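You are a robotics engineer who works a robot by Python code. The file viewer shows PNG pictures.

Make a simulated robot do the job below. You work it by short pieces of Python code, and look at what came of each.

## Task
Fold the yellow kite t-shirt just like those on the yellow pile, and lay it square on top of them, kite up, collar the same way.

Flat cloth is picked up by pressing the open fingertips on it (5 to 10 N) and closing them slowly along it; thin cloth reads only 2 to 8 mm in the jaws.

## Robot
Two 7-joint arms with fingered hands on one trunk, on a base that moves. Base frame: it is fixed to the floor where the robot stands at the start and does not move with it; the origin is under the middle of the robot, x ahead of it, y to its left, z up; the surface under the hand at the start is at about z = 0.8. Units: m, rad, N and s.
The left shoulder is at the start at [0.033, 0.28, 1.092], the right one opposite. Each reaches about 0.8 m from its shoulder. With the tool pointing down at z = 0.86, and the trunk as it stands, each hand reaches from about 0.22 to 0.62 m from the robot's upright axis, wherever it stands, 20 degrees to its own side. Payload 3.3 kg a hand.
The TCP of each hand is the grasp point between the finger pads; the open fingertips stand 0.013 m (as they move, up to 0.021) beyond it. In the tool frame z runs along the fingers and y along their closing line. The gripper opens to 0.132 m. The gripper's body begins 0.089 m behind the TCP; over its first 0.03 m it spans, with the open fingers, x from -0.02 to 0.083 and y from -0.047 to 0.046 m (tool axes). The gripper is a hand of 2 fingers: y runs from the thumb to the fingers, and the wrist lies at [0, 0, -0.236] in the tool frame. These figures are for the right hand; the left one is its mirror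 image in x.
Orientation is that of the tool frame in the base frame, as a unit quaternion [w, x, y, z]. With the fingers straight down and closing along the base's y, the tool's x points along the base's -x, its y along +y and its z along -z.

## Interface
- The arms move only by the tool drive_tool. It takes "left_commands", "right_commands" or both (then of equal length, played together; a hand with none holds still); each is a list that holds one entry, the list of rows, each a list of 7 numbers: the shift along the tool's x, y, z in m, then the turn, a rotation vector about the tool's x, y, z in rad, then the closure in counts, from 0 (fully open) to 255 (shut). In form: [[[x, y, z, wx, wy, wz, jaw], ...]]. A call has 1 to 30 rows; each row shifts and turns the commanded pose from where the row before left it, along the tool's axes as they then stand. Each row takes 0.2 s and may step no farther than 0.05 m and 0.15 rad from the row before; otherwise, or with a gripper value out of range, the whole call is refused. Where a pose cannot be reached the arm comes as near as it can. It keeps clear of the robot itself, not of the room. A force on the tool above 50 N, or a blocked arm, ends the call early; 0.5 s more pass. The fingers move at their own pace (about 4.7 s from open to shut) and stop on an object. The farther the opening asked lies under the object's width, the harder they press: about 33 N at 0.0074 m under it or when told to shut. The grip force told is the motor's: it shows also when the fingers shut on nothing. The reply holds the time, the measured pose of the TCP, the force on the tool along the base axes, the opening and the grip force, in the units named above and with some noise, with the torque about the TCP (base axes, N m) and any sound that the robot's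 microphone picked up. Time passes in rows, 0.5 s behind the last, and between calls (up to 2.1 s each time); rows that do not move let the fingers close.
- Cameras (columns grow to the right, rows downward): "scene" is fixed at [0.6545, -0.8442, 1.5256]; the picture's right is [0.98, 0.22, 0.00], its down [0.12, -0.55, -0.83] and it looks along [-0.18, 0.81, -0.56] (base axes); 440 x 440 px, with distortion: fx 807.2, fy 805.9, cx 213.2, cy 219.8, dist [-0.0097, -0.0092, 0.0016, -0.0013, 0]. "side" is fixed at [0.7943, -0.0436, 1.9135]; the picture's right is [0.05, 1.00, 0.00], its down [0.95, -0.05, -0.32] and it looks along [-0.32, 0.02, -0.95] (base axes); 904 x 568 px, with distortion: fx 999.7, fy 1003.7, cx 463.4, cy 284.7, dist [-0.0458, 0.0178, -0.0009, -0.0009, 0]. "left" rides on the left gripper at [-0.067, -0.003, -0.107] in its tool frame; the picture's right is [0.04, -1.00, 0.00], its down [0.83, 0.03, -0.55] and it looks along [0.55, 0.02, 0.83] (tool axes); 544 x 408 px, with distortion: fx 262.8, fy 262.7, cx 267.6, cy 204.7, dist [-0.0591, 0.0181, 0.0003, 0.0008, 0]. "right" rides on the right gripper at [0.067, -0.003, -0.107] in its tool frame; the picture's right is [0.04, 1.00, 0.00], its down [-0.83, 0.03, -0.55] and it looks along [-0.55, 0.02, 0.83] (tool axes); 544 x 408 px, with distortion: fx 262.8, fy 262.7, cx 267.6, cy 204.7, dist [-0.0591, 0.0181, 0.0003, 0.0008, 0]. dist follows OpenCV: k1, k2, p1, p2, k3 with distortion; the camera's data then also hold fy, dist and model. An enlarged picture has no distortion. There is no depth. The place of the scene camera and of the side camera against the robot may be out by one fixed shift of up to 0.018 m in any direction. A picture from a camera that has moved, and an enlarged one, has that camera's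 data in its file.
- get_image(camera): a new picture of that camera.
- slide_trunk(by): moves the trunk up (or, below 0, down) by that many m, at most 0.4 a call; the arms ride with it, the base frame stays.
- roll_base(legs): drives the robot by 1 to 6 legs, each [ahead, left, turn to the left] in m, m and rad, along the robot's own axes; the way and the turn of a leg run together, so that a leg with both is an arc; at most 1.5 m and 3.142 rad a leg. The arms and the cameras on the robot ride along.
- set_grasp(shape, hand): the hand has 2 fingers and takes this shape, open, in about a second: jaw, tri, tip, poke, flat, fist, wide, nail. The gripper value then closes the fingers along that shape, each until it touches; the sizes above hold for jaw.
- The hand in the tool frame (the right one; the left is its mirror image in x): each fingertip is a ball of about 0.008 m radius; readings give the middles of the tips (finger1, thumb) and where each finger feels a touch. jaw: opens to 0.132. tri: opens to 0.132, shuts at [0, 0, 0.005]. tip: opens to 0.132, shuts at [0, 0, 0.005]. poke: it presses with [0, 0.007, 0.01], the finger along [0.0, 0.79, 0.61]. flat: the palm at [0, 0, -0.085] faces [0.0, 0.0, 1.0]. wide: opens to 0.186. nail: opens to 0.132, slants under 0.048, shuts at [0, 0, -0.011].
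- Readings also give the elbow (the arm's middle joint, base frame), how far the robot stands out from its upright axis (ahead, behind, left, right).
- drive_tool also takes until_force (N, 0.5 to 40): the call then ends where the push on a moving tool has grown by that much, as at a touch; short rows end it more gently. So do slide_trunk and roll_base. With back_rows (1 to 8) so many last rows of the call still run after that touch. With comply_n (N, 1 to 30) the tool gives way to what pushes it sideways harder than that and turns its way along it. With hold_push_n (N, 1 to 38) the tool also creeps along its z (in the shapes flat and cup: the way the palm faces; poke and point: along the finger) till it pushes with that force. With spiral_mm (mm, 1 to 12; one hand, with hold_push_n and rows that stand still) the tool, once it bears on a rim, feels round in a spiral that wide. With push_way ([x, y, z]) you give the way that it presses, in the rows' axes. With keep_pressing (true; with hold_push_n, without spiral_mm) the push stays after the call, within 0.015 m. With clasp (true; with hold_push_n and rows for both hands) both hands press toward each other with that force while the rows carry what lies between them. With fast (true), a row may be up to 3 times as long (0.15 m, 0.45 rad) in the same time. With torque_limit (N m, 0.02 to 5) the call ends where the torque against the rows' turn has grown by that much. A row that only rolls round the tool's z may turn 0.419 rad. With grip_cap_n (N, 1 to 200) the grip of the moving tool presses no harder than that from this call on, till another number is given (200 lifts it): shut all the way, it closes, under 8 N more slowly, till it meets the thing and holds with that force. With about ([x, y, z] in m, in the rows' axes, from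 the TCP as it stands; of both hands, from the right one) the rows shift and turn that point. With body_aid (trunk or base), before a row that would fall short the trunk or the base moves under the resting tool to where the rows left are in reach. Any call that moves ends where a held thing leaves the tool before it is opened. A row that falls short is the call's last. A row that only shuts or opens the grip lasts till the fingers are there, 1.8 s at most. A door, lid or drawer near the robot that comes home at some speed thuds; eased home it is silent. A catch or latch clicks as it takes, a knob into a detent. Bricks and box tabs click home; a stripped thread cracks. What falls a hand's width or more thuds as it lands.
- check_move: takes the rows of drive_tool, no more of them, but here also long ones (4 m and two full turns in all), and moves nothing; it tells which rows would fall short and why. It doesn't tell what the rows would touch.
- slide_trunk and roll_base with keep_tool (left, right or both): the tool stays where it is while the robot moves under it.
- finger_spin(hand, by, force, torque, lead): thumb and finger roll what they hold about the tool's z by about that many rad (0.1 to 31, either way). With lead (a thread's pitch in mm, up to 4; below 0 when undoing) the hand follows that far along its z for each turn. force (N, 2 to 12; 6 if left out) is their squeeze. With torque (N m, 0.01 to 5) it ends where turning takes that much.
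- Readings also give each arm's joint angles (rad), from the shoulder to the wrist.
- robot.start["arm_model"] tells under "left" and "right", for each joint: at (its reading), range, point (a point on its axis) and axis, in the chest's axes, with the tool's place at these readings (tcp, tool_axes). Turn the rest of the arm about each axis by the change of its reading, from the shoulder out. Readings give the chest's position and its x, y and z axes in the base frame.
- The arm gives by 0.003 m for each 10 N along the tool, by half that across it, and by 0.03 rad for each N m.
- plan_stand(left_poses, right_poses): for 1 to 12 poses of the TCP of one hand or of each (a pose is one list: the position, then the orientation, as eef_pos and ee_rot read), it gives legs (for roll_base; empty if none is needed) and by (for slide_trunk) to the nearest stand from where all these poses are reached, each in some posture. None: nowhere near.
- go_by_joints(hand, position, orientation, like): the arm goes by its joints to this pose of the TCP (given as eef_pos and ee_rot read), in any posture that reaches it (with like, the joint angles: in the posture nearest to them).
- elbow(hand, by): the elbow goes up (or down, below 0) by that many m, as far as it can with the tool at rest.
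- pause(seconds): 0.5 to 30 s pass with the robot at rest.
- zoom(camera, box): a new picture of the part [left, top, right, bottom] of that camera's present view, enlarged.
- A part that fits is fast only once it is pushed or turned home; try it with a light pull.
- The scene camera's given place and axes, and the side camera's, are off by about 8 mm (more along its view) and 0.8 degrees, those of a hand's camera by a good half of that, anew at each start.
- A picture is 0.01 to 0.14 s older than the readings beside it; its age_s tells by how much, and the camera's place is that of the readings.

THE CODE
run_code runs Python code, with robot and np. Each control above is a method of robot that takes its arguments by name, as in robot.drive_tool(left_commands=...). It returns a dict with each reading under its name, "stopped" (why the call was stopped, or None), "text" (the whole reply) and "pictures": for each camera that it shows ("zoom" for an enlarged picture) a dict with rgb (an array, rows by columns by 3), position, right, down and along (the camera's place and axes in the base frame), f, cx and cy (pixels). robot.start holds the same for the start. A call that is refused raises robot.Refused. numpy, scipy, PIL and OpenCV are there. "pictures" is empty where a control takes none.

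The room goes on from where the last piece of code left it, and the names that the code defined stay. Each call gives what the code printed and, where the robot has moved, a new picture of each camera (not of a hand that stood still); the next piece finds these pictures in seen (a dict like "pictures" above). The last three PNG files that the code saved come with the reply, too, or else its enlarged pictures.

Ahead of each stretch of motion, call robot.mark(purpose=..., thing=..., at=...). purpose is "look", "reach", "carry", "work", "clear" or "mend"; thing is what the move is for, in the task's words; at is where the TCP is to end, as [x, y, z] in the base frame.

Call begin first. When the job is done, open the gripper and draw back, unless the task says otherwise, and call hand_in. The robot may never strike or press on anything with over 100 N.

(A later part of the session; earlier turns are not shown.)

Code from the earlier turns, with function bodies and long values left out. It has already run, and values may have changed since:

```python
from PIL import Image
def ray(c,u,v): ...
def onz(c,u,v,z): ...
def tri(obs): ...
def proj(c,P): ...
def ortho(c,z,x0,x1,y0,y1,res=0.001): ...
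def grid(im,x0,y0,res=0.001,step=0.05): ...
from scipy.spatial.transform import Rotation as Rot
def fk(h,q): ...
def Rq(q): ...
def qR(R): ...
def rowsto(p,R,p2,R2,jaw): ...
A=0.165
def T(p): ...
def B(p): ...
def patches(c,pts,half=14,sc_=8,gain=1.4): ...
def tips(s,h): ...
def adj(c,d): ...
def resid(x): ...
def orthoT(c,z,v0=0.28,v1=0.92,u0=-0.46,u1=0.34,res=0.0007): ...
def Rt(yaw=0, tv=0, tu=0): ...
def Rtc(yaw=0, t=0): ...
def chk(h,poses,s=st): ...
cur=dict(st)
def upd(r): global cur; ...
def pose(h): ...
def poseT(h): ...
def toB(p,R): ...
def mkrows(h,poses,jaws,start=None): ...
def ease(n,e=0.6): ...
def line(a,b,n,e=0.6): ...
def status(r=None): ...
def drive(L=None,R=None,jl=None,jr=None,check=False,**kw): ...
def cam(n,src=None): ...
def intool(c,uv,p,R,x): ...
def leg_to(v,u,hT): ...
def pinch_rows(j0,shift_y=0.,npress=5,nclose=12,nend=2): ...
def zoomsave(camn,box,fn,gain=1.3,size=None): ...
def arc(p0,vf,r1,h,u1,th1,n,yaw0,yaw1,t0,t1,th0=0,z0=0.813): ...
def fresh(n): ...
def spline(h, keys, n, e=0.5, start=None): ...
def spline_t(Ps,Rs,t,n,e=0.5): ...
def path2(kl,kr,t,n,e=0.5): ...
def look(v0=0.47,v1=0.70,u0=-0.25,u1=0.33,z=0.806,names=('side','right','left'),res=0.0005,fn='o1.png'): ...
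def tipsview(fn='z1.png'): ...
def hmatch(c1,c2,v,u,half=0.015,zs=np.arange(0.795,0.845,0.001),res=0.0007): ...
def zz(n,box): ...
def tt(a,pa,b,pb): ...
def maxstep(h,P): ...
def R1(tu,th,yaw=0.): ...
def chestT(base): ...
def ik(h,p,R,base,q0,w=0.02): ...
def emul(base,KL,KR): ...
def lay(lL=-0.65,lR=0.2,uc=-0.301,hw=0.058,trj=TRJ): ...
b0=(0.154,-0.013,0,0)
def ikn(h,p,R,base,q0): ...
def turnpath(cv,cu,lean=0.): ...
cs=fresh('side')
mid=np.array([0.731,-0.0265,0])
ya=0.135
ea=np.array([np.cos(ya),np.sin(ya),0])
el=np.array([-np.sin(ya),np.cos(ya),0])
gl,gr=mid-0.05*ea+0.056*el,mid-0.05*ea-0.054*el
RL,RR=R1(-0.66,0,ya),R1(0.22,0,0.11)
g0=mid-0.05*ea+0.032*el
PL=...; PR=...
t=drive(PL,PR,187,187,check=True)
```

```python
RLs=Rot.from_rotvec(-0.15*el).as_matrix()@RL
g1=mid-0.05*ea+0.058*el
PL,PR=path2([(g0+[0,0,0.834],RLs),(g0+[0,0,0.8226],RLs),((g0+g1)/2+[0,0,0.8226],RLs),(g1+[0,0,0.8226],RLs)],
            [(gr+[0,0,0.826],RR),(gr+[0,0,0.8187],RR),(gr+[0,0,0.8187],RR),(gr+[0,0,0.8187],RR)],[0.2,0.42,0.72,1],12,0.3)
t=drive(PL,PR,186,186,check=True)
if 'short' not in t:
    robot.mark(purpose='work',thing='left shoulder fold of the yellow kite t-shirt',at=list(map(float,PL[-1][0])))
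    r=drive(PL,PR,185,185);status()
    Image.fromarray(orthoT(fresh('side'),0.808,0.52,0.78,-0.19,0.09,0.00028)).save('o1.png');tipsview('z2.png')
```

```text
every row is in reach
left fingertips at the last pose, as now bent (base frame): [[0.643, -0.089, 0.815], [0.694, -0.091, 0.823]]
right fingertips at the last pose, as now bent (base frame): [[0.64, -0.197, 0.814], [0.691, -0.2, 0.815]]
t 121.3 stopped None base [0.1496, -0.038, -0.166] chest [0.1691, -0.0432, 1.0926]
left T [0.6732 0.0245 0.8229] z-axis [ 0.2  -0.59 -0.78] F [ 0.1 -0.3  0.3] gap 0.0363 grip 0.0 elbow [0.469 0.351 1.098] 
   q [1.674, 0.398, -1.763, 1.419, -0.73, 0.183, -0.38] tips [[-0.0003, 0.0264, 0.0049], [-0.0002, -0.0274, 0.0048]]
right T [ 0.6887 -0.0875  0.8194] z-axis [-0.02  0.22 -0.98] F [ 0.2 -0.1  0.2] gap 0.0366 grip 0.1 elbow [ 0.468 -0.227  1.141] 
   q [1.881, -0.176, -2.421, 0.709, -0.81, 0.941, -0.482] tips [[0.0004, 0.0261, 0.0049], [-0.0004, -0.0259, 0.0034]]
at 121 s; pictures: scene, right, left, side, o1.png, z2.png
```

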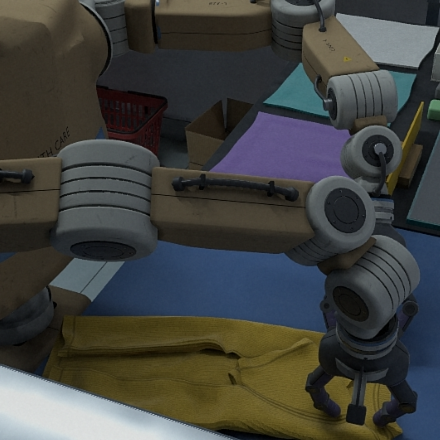

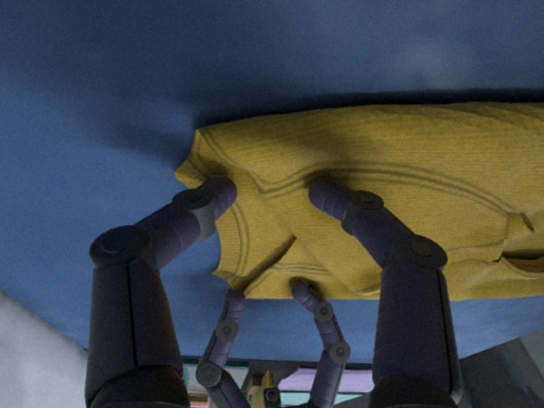

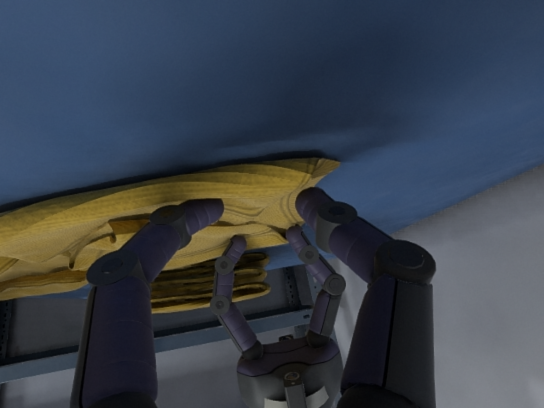

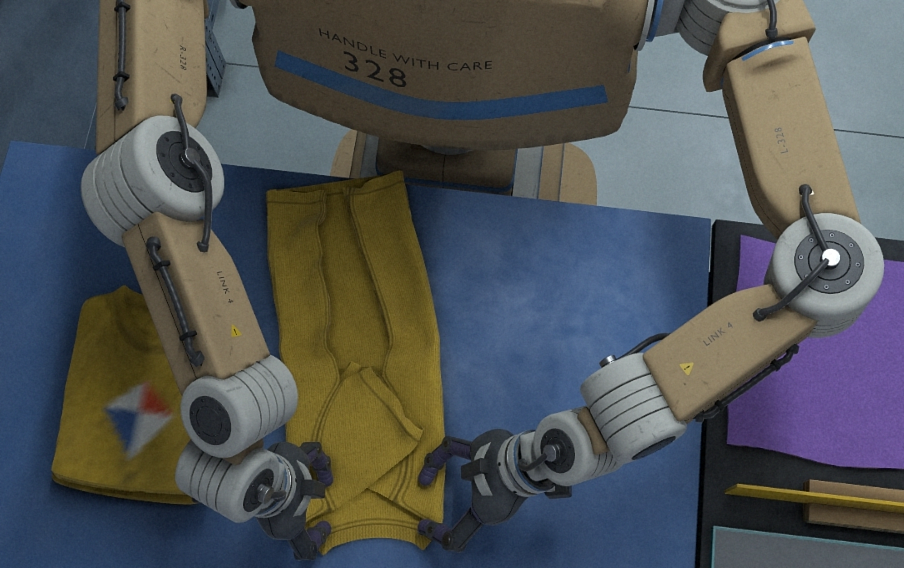

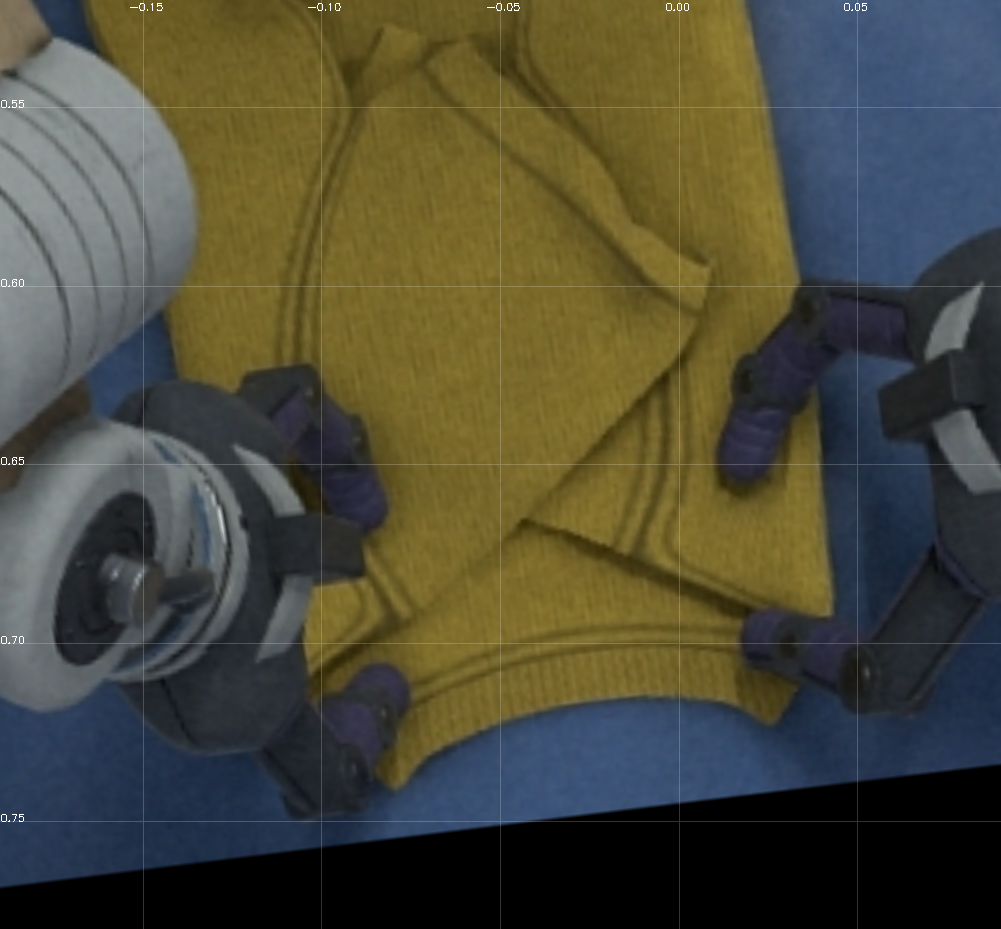

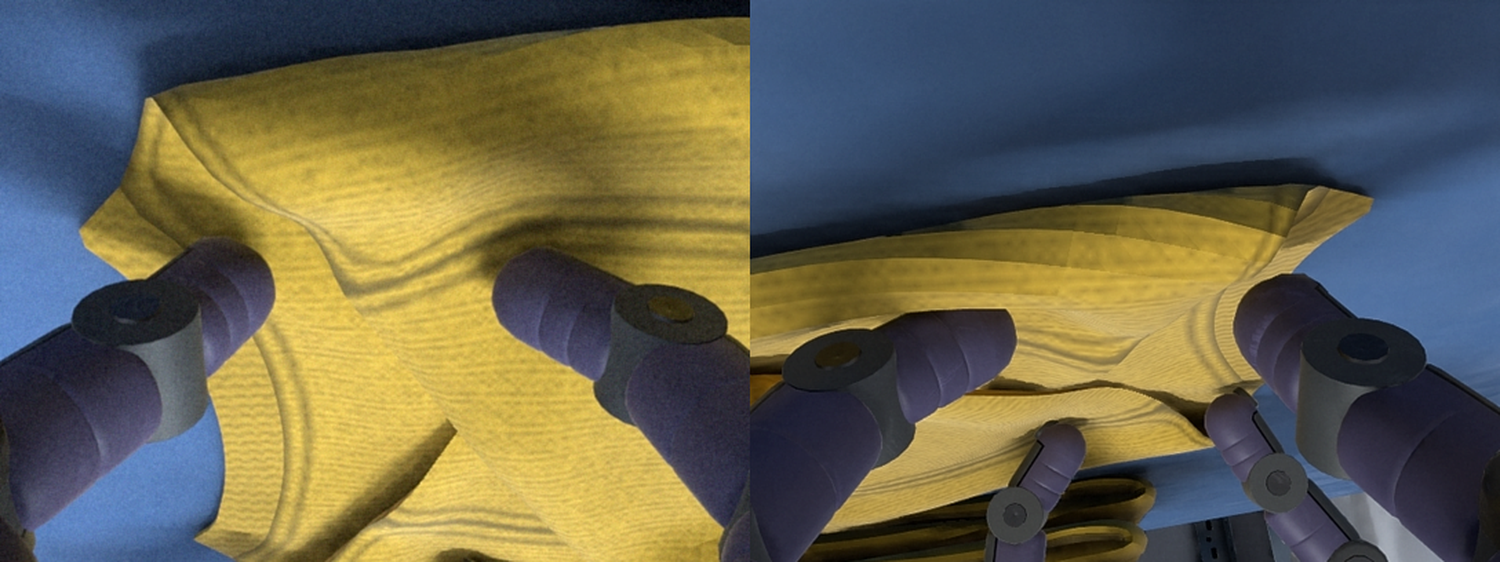

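```python
g2=mid-0.05*ea+0.057*el
PL=line(pose('left'),toB(g2+[0,0,0.8155],RL),3);PR=line(pose('right'),toB(gr+[0,0,0.816],RR),3)
robot.mark(purpose='reach',thing='shoulders of the yellow kite t-shirt',at=list(map(float,B(g2+[0,0,0.812]))))
r=drive(PL,PR,185,185);status()
r=upd(robot.drive_tool(left_commands=[pinch_rows(185,0,3,12)],right_commands=[pinch_rows(185,0,3,12)],hold_push_n=7.5));status()
Image.fromarray(orthoT(fresh('side'),0.808,0.26,0.78,-0.26,0.12,0.0005)).save('o1.png');tipsview('z2.png')
```

```text
t 122.4 stopped None base [0.1496, -0.038, -0.166] chest [0.1689, -0.0433, 1.0926]
left T [0.6736 0.0239 0.8159] z-axis [ 0.08 -0.6  -0.79] F [0.1 0.2 1.8] gap 0.0356 grip 0.0 elbow [0.475 0.328 1.095] 
   q [1.665, 0.318, -1.773, 1.216, -0.791, 0.386, -0.377] tips [[0.0006, 0.0251, 0.0049], [-0.0002, -0.0274, 0.0048]]
right T [ 0.6886 -0.0867  0.8167] z-axis [-0.03  0.21 -0.98] F [ 0.6 -0.1  3.3] gap 0.037 grip 0.0 elbow [ 0.468 -0.225  1.138] 
   q [1.873, -0.182, -2.424, 0.698, -0.808, 0.941, -0.473] tips [[0.0004, 0.0261, 0.0049], [-0.0004, -0.0259, 0.0034]]
t 128.6 stopped None base [0.1496, -0.038, -0.166] chest [0.1676, -0.0429, 1.0926]
left T [0.6746 0.0178 0.8125] z-axis [ 0.09 -0.61 -0.79] F [-1.7  0.6 10.5] gap 0.0099 grip 32.9 elbow [0.475 0.322 1.092] 
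   q [1.655, 0.297, -1.777, 1.192, -0.782, 0.384, -0.382] tips [[-0.0005, 0.008, 0.0021], [0.0004, -0.0092, 0.0036]]
right T [ 0.689  -0.0857  0.8138] z-axis [-0.02  0.22 -0.98] F [1.  0.3 7. ] gap 0.0116 grip 32.9 elbow [ 0.468 -0.224  1.135] 
   q [1.862, -0.185, -2.429, 0.688, -0.799, 0.937, -0.471] tips [[0.0001, 0.0077, 0.0013], [0.0003, -0.0101, 0.0015]]
at 129 s; pictures: scene, right, left, side, o1.png, z2.png
```

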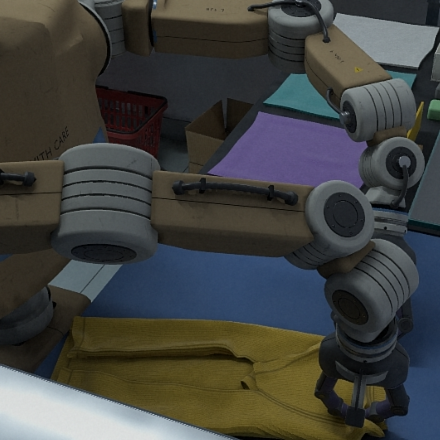

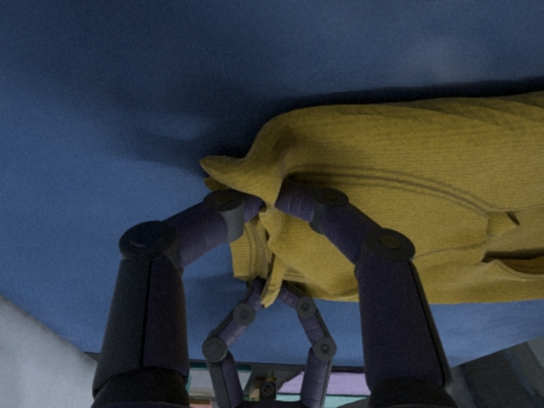

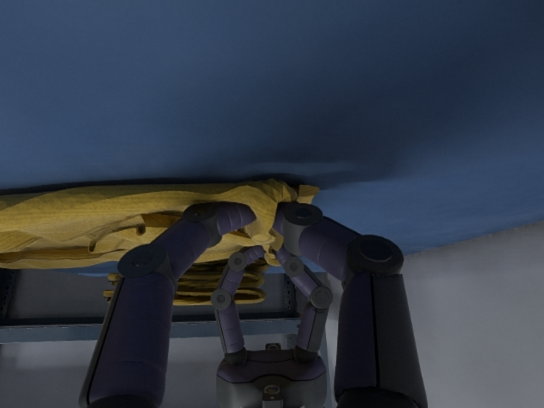

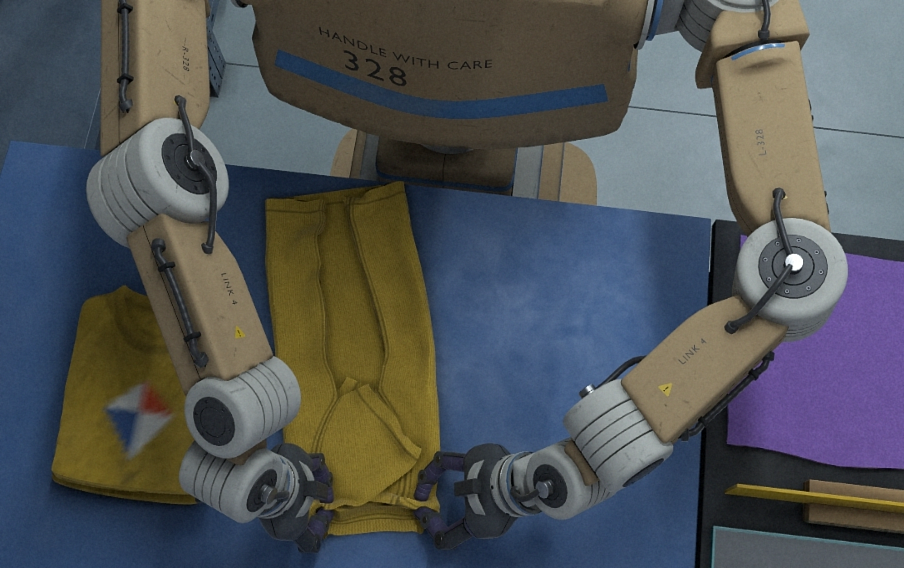

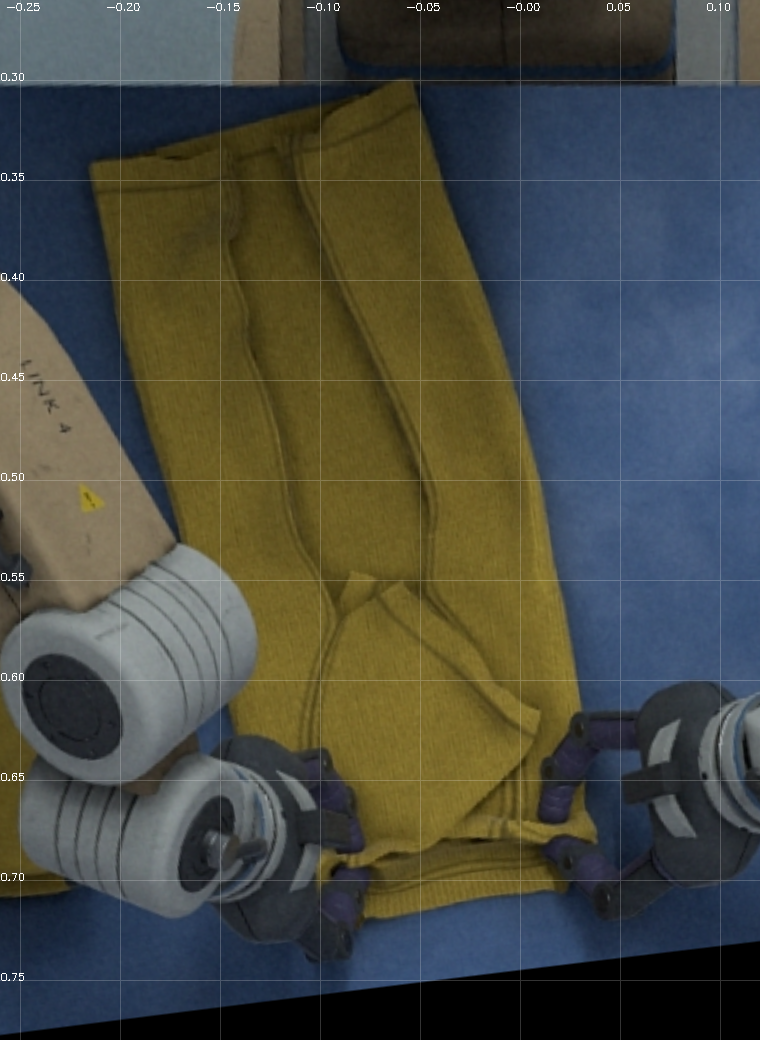

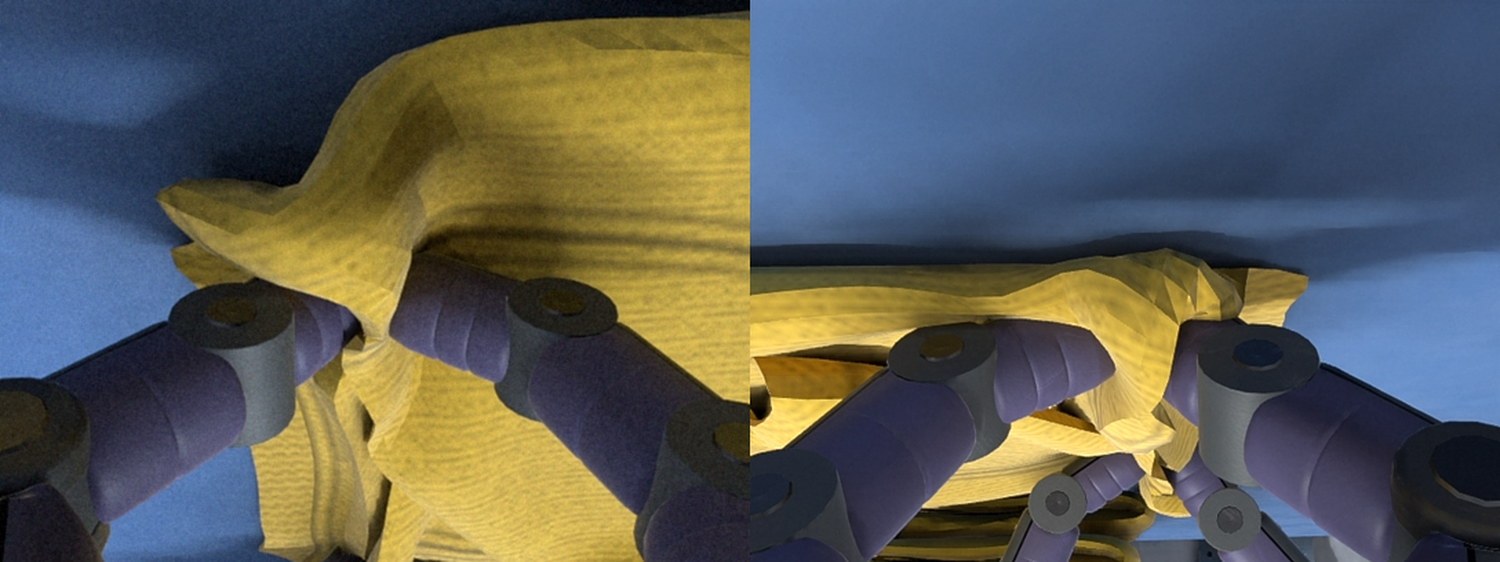

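```python
Rz=lambda a:Rot.from_rotvec([0,0,a]).as_matrix();Ry=lambda a:Rot.from_rotvec([0,a,0]).as_matrix();Rx=lambda a:Rot.from_rotvec([a,0,0]).as_matrix()
O0=np.array([0.682,-0.042,0.813]);PICK={h:poseT(h) for h in('left','right')}
def held(h,O,yaw,th,bend,psi,dl=0.,sp=0.):
    p,R=PICK[h];q=Rz(-psi)@(p-O0)
    lat=q[1]+(sp if h=='left' else -sp)
    pos=np.array(O,float)+Rz(yaw)@np.array([q[0]*np.cos(bend),lat,q[0]*np.sin(bend)])
    return pos,Rz(yaw)@Ry(-th)@Rx(-dl if h=='right' else 0)@Rz(-psi)@R
def both(keys): return [[held(h,*k) for k in keys] for h in('left','right')]
ps=np.radians(14)
keys=[([0.677,-0.043,0.865],ps,0.3,0.6,ps,0.0,0.001),([0.662,-0.047,1.0],ps,0.75,1.4,ps,0.04,0.002),([0.642,-0.051,1.14],ps,1.02,1.57,ps,0.09,0.002),([0.625,-0.052,1.272],ps+0.12,1.15,1.57,ps,0.12,0.002)]
PL,PR=path2(*both(keys),[0.17,0.45,0.73,1],26,0.5)
print(maxstep('left',PL),maxstep('right',PR))
t=drive(PL,PR,255,255,check=True)
if 'short' not in t:
    robot.mark(purpose='carry',thing='yellow kite t-shirt',at=list(map(float,PL[-1][0])))
    r=drive(PL,PR,255,255);status()
```

```text
(np.float64(0.026), np.float64(0.078)) (np.float64(0.025), np.float64(0.079))
every row is in reach
left fingertips at the last pose, as now bent (base frame): [[0.594, -0.097, 1.267], [0.602, -0.098, 1.282]]
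right fingertips at the last pose, as now bent (base frame): [[0.615, -0.197, 1.258], [0.622, -0.198, 1.273]]
t 134.2 stopped None base [0.1496, -0.038, -0.166] chest [0.1666, -0.0443, 1.0919]
left T [0.6034 0.0024 1.2753] z-axis [ 0.87 -0.31 -0.38] F [-0.5 -0.6  0. ] gap 0.0092 grip 32.8 elbow [0.318 0.294 1.352] 
   q [2.742, 0.199, -1.541, 1.681, -1.281, -0.017, -0.052] tips [[0.0003, 0.0064, 0.0017], [0.0004, -0.0092, 0.0036]]
right T [ 0.6393 -0.0963  1.2643] z-axis [ 0.83  0.42 -0.38] F [ 0.7 -0.1 -0.6] gap 0.0116 grip 32.8 elbow [ 0.321 -0.407  1.327] 
   q [2.704, 0.483, -1.702, 1.803, -1.007, 0.009, -0.286] tips [[-0.0001, 0.0067, 0.0019], [0.0004, -0.0096, 0.0033]]
at 134 s; pictures: scene, right, left, side
```

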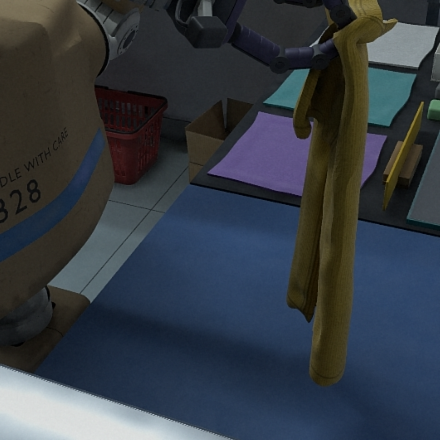

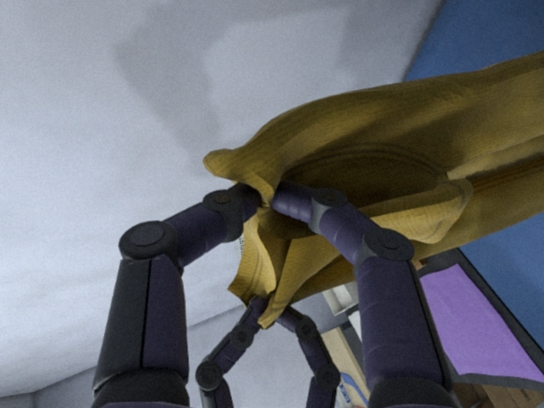

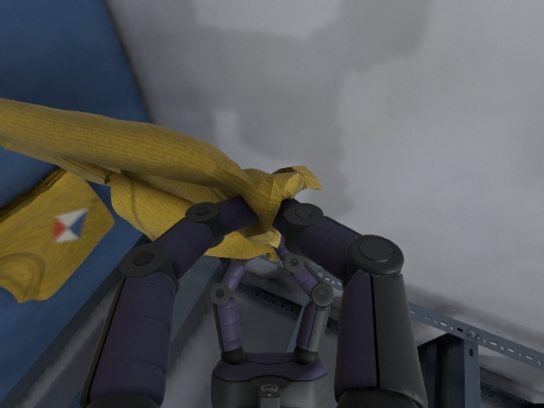

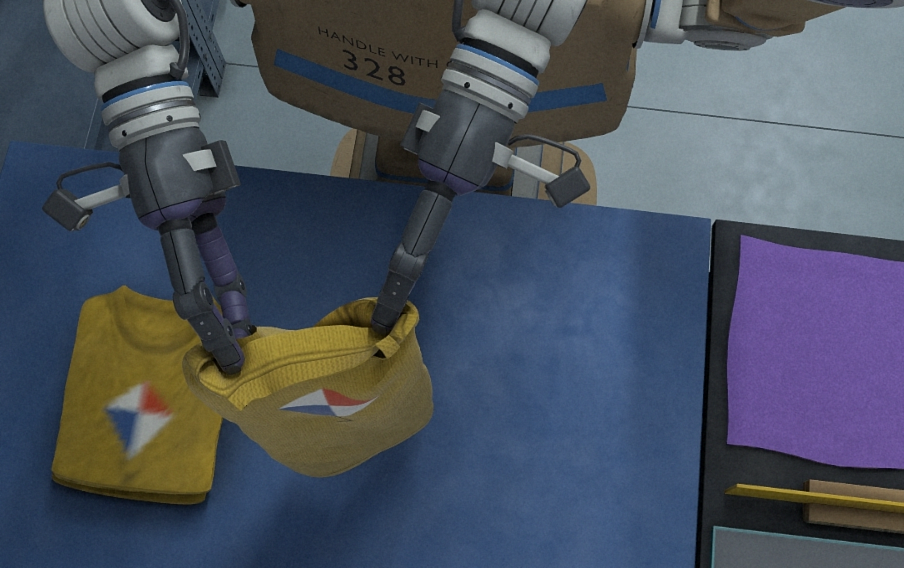

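```python
print(PICK,O0,ps)
from PIL import Image
for n in ['scene','side']:
    c=fresh(n); Image.fromarray(c['rgb']).save(f'{n}_now.png')
```

```text
{'left': (array([0.6746, 0.0178, 0.8125]), array([[ 0.1052, -0.9907,  0.0863],
       [-0.7832, -0.136 , -0.6067],
       [ 0.6128, -0.0038, -0.7903]])), 'right': (array([ 0.689 , -0.0857,  0.8138]), array([[ 0.104 , -0.9943, -0.0225],
       [-0.9704, -0.1064,  0.2168],
       [-0.218 , -0.0007, -0.9759]]))} [ 0.682 -0.042  0.813] 0.24434609527920614
at 136 s; pictures: scene_now.png, side_now.png
```

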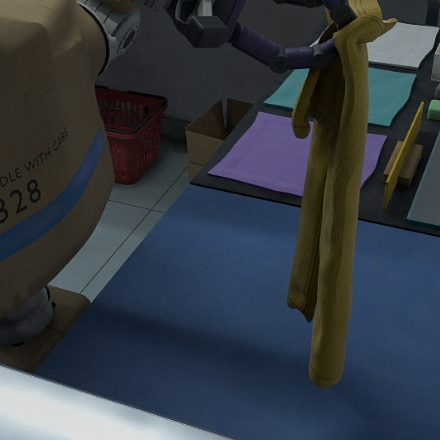

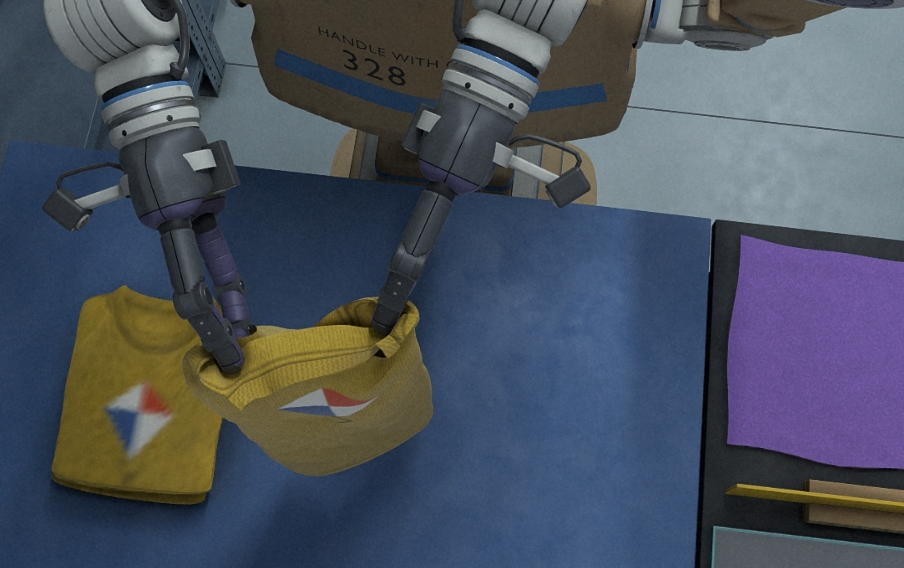

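```python
c=fresh('scene'); s=fresh('side')
zoomsave('scene',[220,0,440,220],'z1.png',1.6,(800,800))
zoomsave('scene',[220,220,440,440],'z2.png',1.6,(800,800))
for (px,py) in [(325,385),(312,380),(340,380),(290,305),(310,320)]:
    for z in (0.86,0.88,0.90,0.92):
        print((px,py),z,T(onz(c,px,py,z)).round(3))
im=orthoT(s,0.852,0.44,0.76,-0.44,-0.16,0.0004)
Image.fromarray(np.array(im)).save('o.png')
status()
```

```text
(325, 385) 0.86 [ 0.653 -0.098  0.86 ]
(325, 385) 0.88 [ 0.657 -0.117  0.88 ]
(325, 385) 0.9 [ 0.661 -0.135  0.9  ]
(325, 385) 0.92 [ 0.665 -0.154  0.92 ]
(312, 380) 0.86 [ 0.637 -0.096  0.86 ]
(312, 380) 0.88 [ 0.642 -0.115  0.88 ]
(312, 380) 0.9 [ 0.647 -0.134  0.9  ]
(312, 380) 0.92 [ 0.651 -0.152  0.92 ]
(340, 380) 0.86 [ 0.666 -0.084  0.86 ]
(340, 380) 0.88 [ 0.67  -0.103  0.88 ]
(340, 380) 0.9 [ 0.674 -0.123  0.9  ]
(340, 380) 0.92 [ 0.678 -0.142  0.92 ]
(290, 305) 0.86 [0.575 0.016 0.86 ]
(290, 305) 0.88 [ 0.581 -0.006  0.88 ]
(290, 305) 0.9 [ 0.587 -0.028  0.9  ]
(290, 305) 0.92 [ 0.594 -0.05   0.92 ]
(310, 320) 0.86 [ 0.606 -0.001  0.86 ]
(310, 320) 0.88 [ 0.611 -0.023  0.88 ]
(310, 320) 0.9 [ 0.617 -0.044  0.9  ]
(310, 320) 0.92 [ 0.623 -0.066  0.92 ]
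t 134.2 stopped None base [0.1496, -0.038, -0.166] chest [0.1666, -0.0443, 1.0919]
left T [0.6034 0.0024 1.2753] z-axis [ 0.87 -0.31 -0.38] F [-0.5 -0.6  0. ] gap 0.0092 grip 32.8 elbow [0.318 0.294 1.352] 
   q [2.742, 0.199, -1.541, 1.681, -1.281, -0.017, -0.052] tips [[0.0003, 0.0064, 0.0017], [0.0004, -0.0092, 0.0036]]
right T [ 0.6393 -0.0963  1.2643] z-axis [ 0.83  0.42 -0.38] F [ 0.7 -0.1 -0.6] gap 0.0116 grip 32.8 elbow [ 0.321 -0.407  1.327] 
   q [2.704, 0.483, -1.702, 1.803, -1.007, 0.009, -0.286] tips [[-0.0001, 0.0067, 0.0019], [0.0004, -0.0096, 0.0033]]
at 136 s; pictures: z1.png, z2.png, o.png
```

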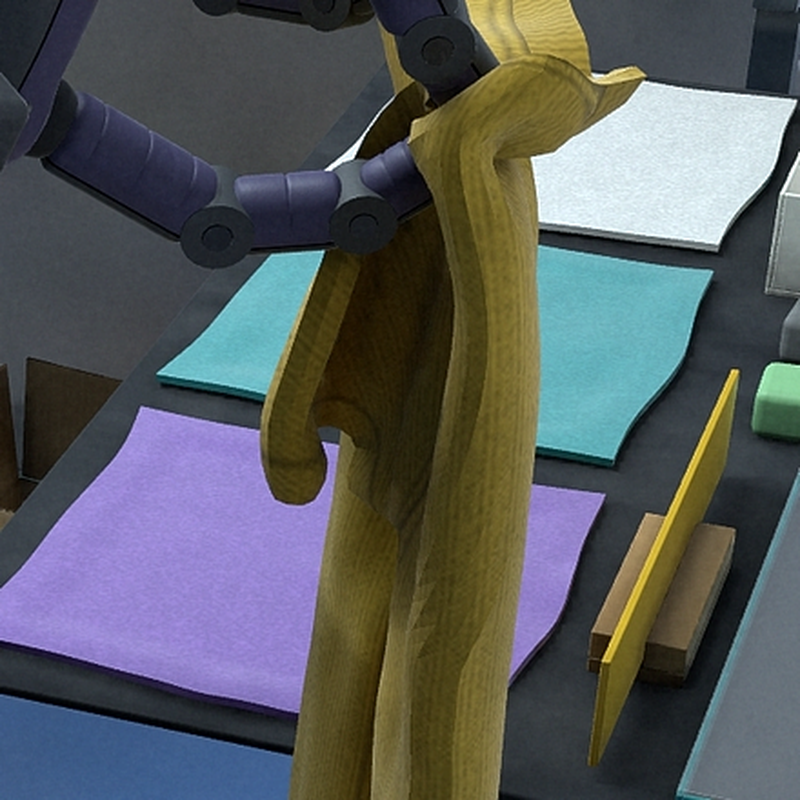

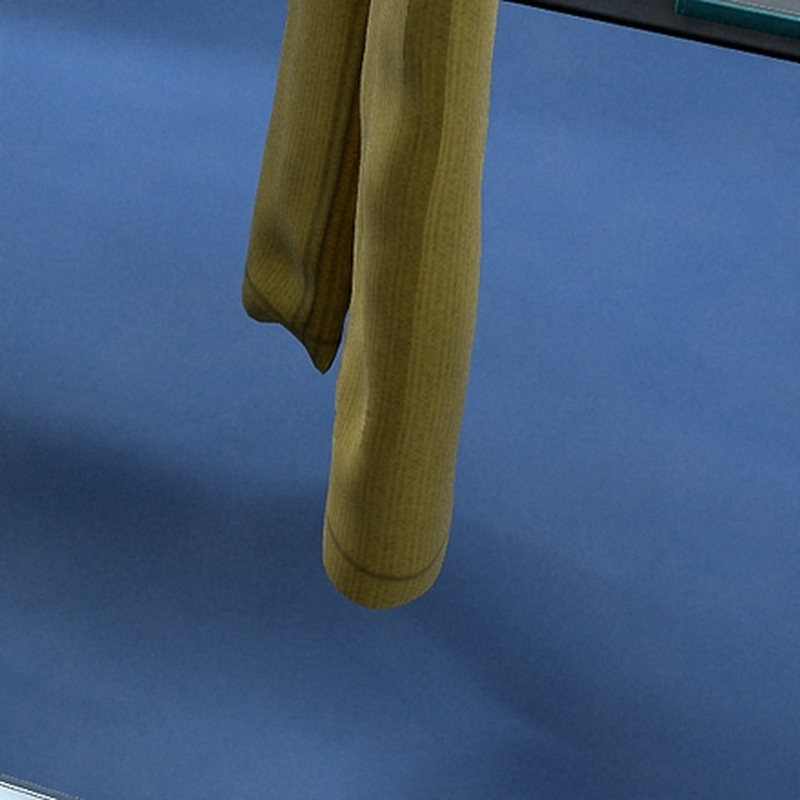

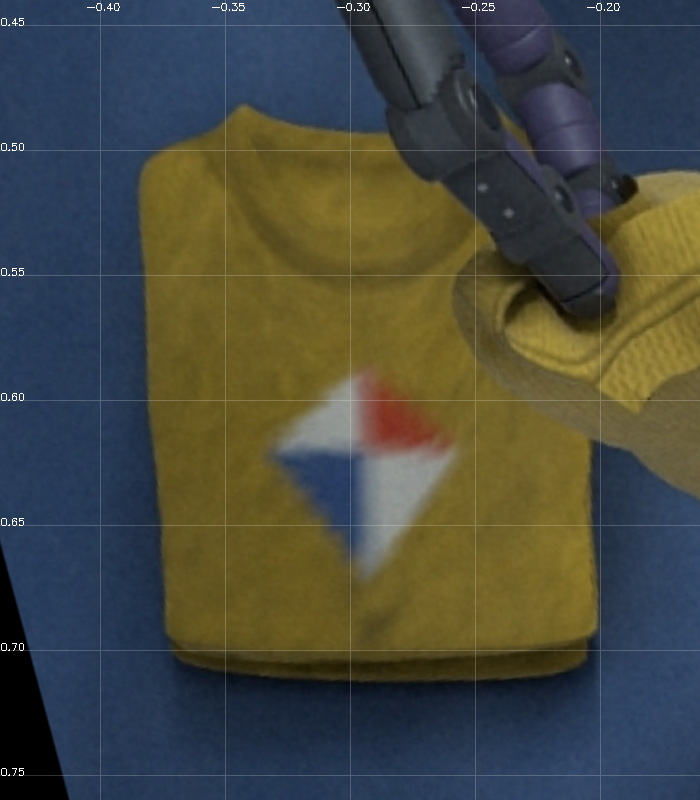

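```python
L=fresh('left');Rr=fresh('right')
im=np.hstack([L['rgb'],Rr['rgb']])
Image.fromarray(np.clip(im*1.4,0,255).astype(np.uint8)).resize((1632,612)).save('h.png')
for c in (L,Rr): print(T(c['position']),T(c['along']),T(c['right']),T(c['down']))
print(T(s['position']),T(c['position']))
```

```text
[0.5325 0.1051 1.3093] [ 0.5739 -0.7797 -0.2504] [ 0.3998 -0.0001  0.9166] [-0.7146 -0.6261  0.3117]
[ 0.5771 -0.202   1.2998] [ 0.4691  0.8497 -0.2407] [-0.3957 -0.0415 -0.9174] [-0.7896  0.5256  0.3168]
[0.7926 0.0772 1.91  ] [ 0.5771 -0.202   1.2998]
at 136 s; pictures: h.png
```

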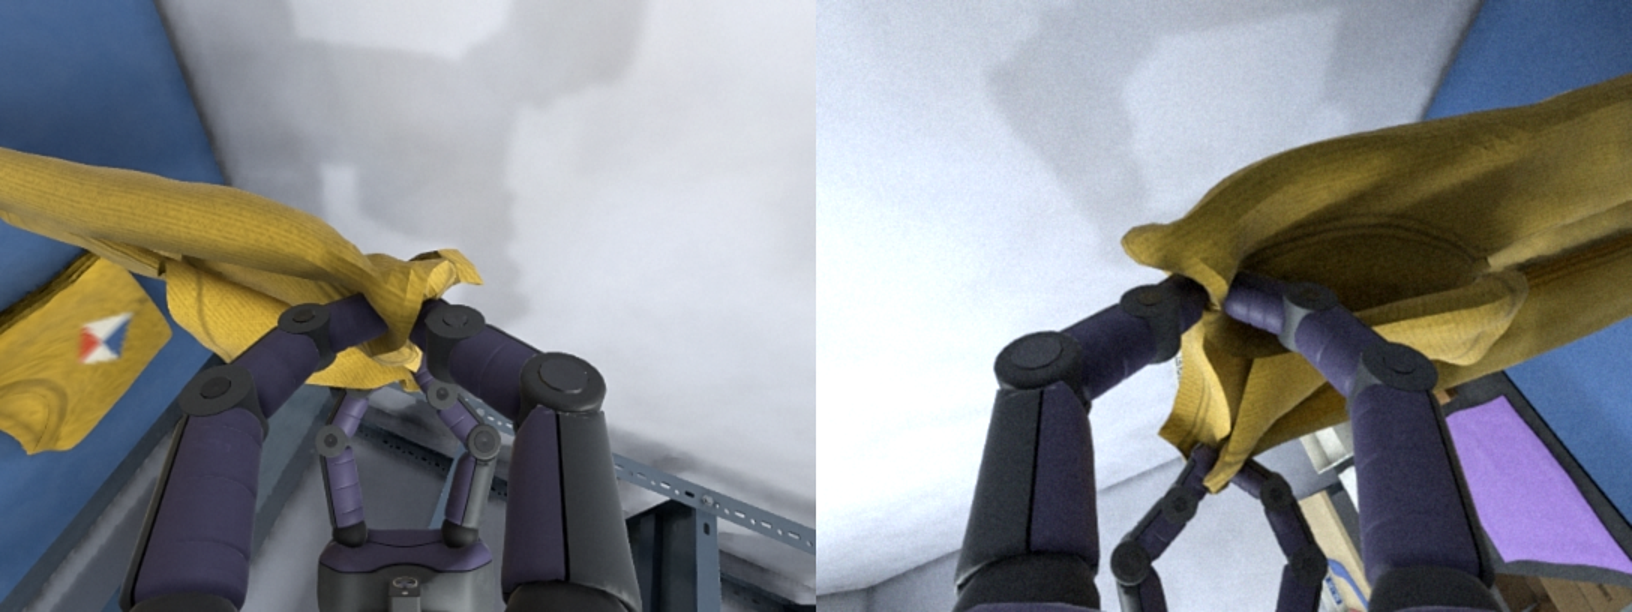

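```python
zoomsave('side',[170,270,450,490],'z1.png',1.3,(1120,880))
sc=fresh('scene')
# draw candidate hem points (scene rays) into side view
from PIL import ImageDraw
im=Image.open('z1.png');d=ImageDraw.Draw(im)
for (px,py),col in [((325,387),'red'),((343,378),'magenta'),((288,305),'cyan'),((310,322),'lime')]:
    for z in (0.84,0.86,0.88,0.90,0.92):
        q=proj(s,onz(sc,px,py,z))[0];x,y=(q[0]-170)*4,(q[1]-270)*4
        d.ellipse([x-4,y-4,x+4,y+4],fill=col);d.text((x+5,y+3),str(z),fill=col)
im.save('z1.png')
```

```text
at 136 s; pictures: z1.png
```

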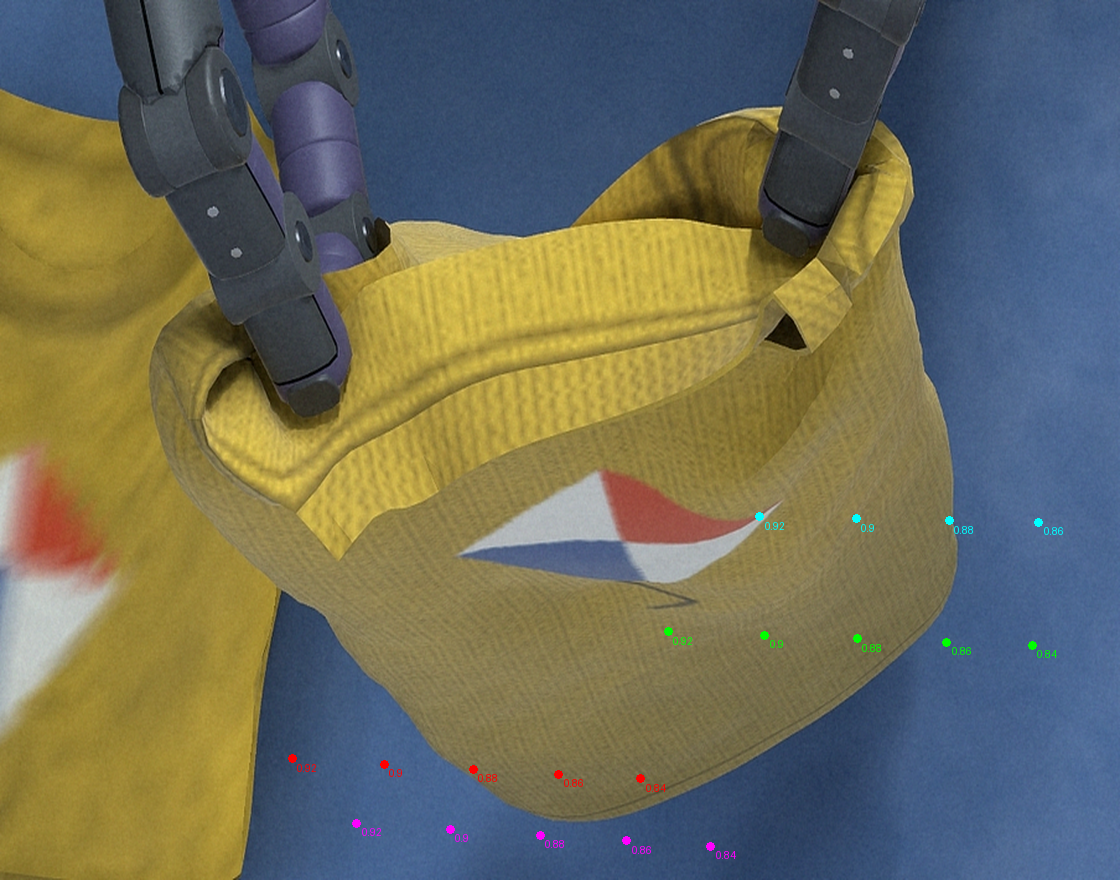

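```python
robot.mark(purpose="carry",thing="yellow kite t-shirt",at=[float(x) for x in B([0.50,-0.26,1.27])])
leg=leg_to(0.12,0.02,-0.55);print(leg)
r=upd(robot.roll_base(legs=[leg]));status()
print(T([*cur['robot x, y, heading'][:2],0]),cur['robot x, y, heading'][2]+A)
s=fresh('side');sc=fresh('scene')
im=orthoT(s,0.882,0.36,0.76,-0.48,-0.10,0.0005);Image.fromarray(np.array(im)).save('o.png')
```

```text
[-0.04201334044125697, 0.022758145047590092, -0.549]
t 137.6 stopped None base [0.1235, -0.0027, -0.735] chest [0.1348, -0.0145, 1.0919]
left T [ 0.5107 -0.207   1.2747] z-axis [ 0.57 -0.73 -0.38] F [-0.6 -0.2 -0.1] gap 0.0092 grip 32.9 elbow [0.425 0.191 1.352] 
   q [2.742, 0.199, -1.541, 1.682, -1.281, -0.019, -0.051] tips [[0.0003, 0.0064, 0.0017], [0.0004, -0.0092, 0.0036]]
right T [ 0.4883 -0.3099  1.2643] z-axis [ 0.92 -0.09 -0.38] F [ 0.9 -0.1 -0.5] gap 0.0116 grip 33.1 elbow [ 0.054 -0.402  1.327] 
   q [2.702, 0.483, -1.702, 1.803, -1.007, 0.009, -0.288] tips [[-0.0001, 0.0067, 0.0019], [0.0004, -0.0096, 0.0033]]
[0.1223 0.0176 0.    ] -0.57
at 138 s; pictures: scene, right, left, side, o.png
```

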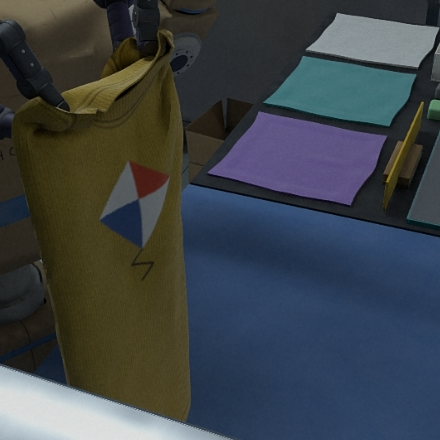

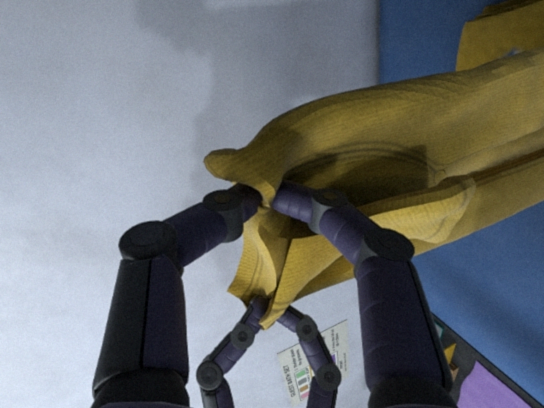

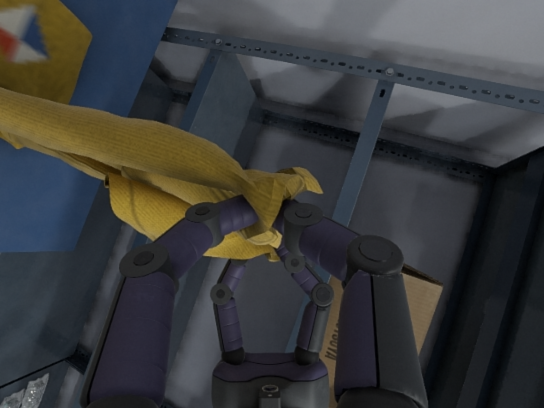

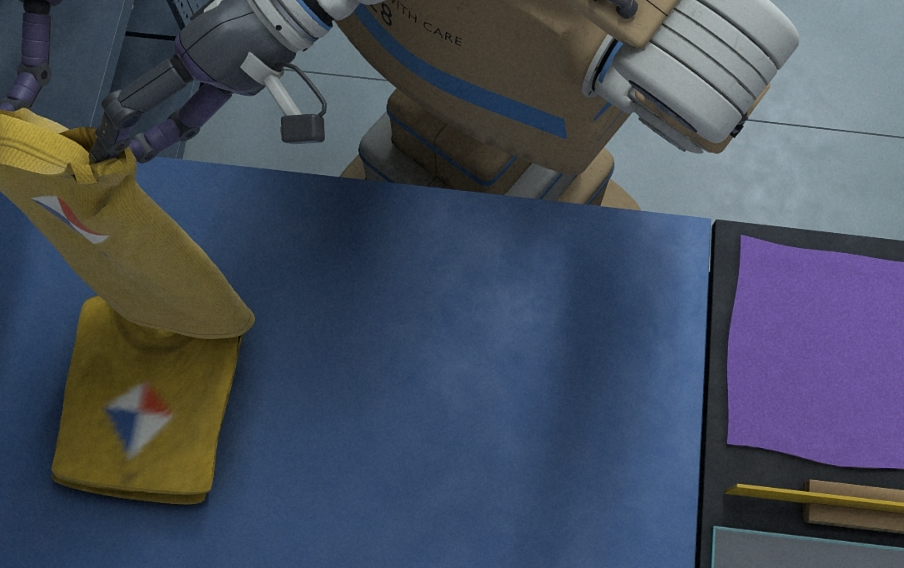

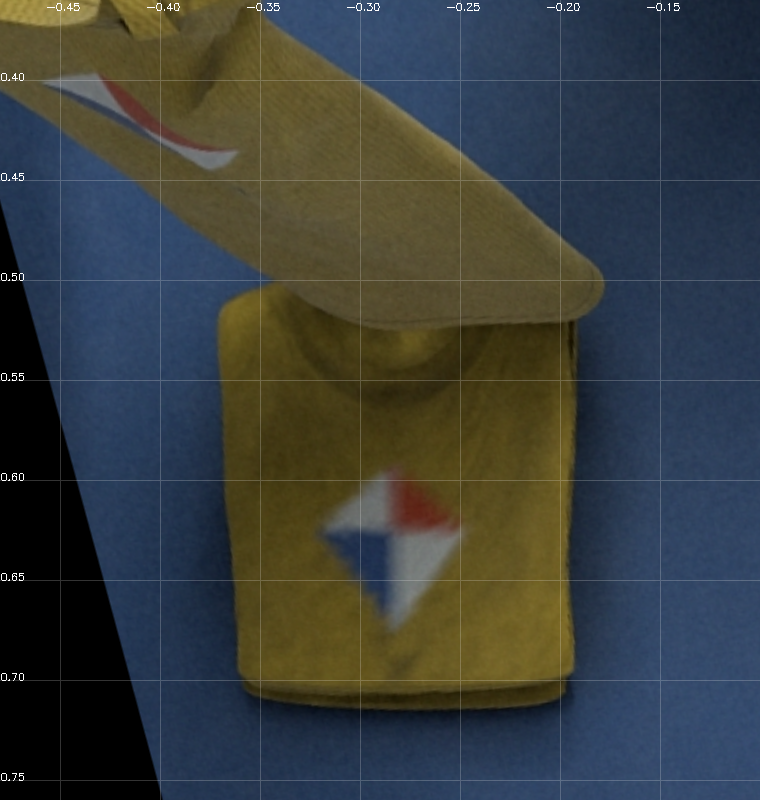

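```python
yn=ps+0.12-0.569
pl,pr=poseT('left')[0],poseT('right')[0]
k0=([0.,0.,0.],yn,1.15,1.57,ps,0.12,0.002)
a=held('left',*k0);b=held('right',*k0)
On=((pl-a[0])+(pr-b[0]))/2;print('O now',On,pl-a[0],pr-b[0],Rot.from_matrix(a[1]@poseT('left')[1].T).as_rotvec(),Rot.from_matrix(b[1]@poseT('right')[1].T).as_rotvec())
d=np.radians
keys=[([0.474,-0.292,1.269],d(-10),1.15,1.57,ps,0.12,0.002),
      ([0.468,-0.304,1.258],d(-9),1.15,1.57,ps,0.12,0.002),
      ([0.481,-0.305,1.243],d(-8),1.15,1.57,ps,0.12,0.002),
      ([0.512,-0.305,1.226],d(-7),1.15,1.57,ps,0.12,0.002),
      ([0.570,-0.304,1.178],d(-5),1.15,1.57,ps,0.12,0.002)]
t=[0.9,1.6,2.2,2.9,4.2]
kl,kr=both(keys);PL,PR=path2(kl,kr,t,22)
print(maxstep('left',PL),maxstep('right',PR))
drive(PL,PR,255,255,check=True)
base=(0.1223,0.0176,-0.57,0.)
for h,K in(('left',kl),('right',kr)):
    q=np.array(cur[h+'_joint angles'])
    for p,R in K:
        q,e,pts=ikn(h,p,R,base,q);print(h,p.round(3),round(e,4),'elbow',pts[3].round(3),q.round(2))
print([T(p).round(3).tolist() for p,R in PR])
```

```text
O now [ 0.4979 -0.2661  1.2677] [ 0.4982 -0.2675  1.2674] [ 0.4977 -0.2648  1.268 ] [-0.0056  0.0015 -0.0154] [ 0.0003  0.0023 -0.0033]
(np.float64(0.002), np.float64(0.001)) (np.float64(0.002), np.float64(0.002))
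every row is in reach
left fingertips at the last pose, as now bent (base frame): [[0.437, -0.309, 1.27], [0.443, -0.313, 1.283]]
right fingertips at the last pose, as now bent (base frame): [[0.404, -0.409, 1.259], [0.411, -0.414, 1.273]]
left [ 0.485 -0.231  1.276] 0.0 elbow [0.373 0.179 1.37 ] [ 2.91  0.06 -1.76  1.63 -1.08  0.1   0.08]
left [ 0.478 -0.243  1.265] 0.0 elbow [0.365 0.164 1.368] [ 2.9   0.   -1.76  1.61 -1.1   0.08  0.13]
left [ 0.49  -0.244  1.25 ] 0.0 elbow [0.373 0.16  1.365] [ 2.87  0.01 -1.78  1.65 -1.1   0.03  0.16]
left [ 0.52  -0.244  1.233] 0.0 elbow [0.394 0.157 1.358] [ 2.81  0.04 -1.81  1.68 -1.08 -0.04  0.14]
left [ 0.575 -0.242  1.185] 0.0 elbow [0.435 0.15  1.338] [ 2.67  0.09 -1.9   1.74 -1.03 -0.2   0.12]
right [ 0.466 -0.337  1.265] 0.0 elbow [ 0.02  -0.418  1.32 ] [ 2.76  0.6  -1.81  1.85 -0.9   0.08 -0.35]
right [ 0.461 -0.35   1.254] 0.0 elbow [ 0.012 -0.432  1.309] [ 2.74  0.66 -1.82  1.89 -0.88  0.07 -0.39]
right [ 0.475 -0.351  1.239] 0.0 elbow [ 0.023 -0.437  1.303] [ 2.69  0.66 -1.83  1.89 -0.84  0.03 -0.42]
right [ 0.506 -0.351  1.222] 0.0 elbow [ 0.05  -0.439  1.297] [ 2.6   0.61 -1.85  1.83 -0.78 -0.02 -0.48]
right [ 0.566 -0.35   1.174] 0.0 elbow [ 0.103 -0.442  1.272] [ 2.4   0.5  -1.87  1.7  -0.65 -0.11 -0.59]
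[[0.487, -0.311, 1.264], [0.486, -0.312, 1.264], [0.485, -0.313, 1.265], [0.484, -0.315, 1.265], [0.483, -0.316, 1.265], [0.481, -0.318, 1.265], [0.479, -0.32, 1.265], [0.478, -0.322, 1.265], [0.476, -0.323, 1.265], [0.475, -0.325, 1.265], [0.473, -0.327, 1.265], [0.472, -0.329, 1.265], [0.471, -0.33, 1.265], [0.469, -0.332, 1.265], [0.469, -0.333, 1.265], [0.468, -0.335, 1.265], [0.467, -0.336, 1.265], [0.466, -0.337, 1.265], [0.466, -0.338, 1.265], [0.465, -0.338, 1.265], [0.465, -0.339, 1.265], [0.465, -0.34, 1.265]]
at 140 s; pictures: scene, side
```

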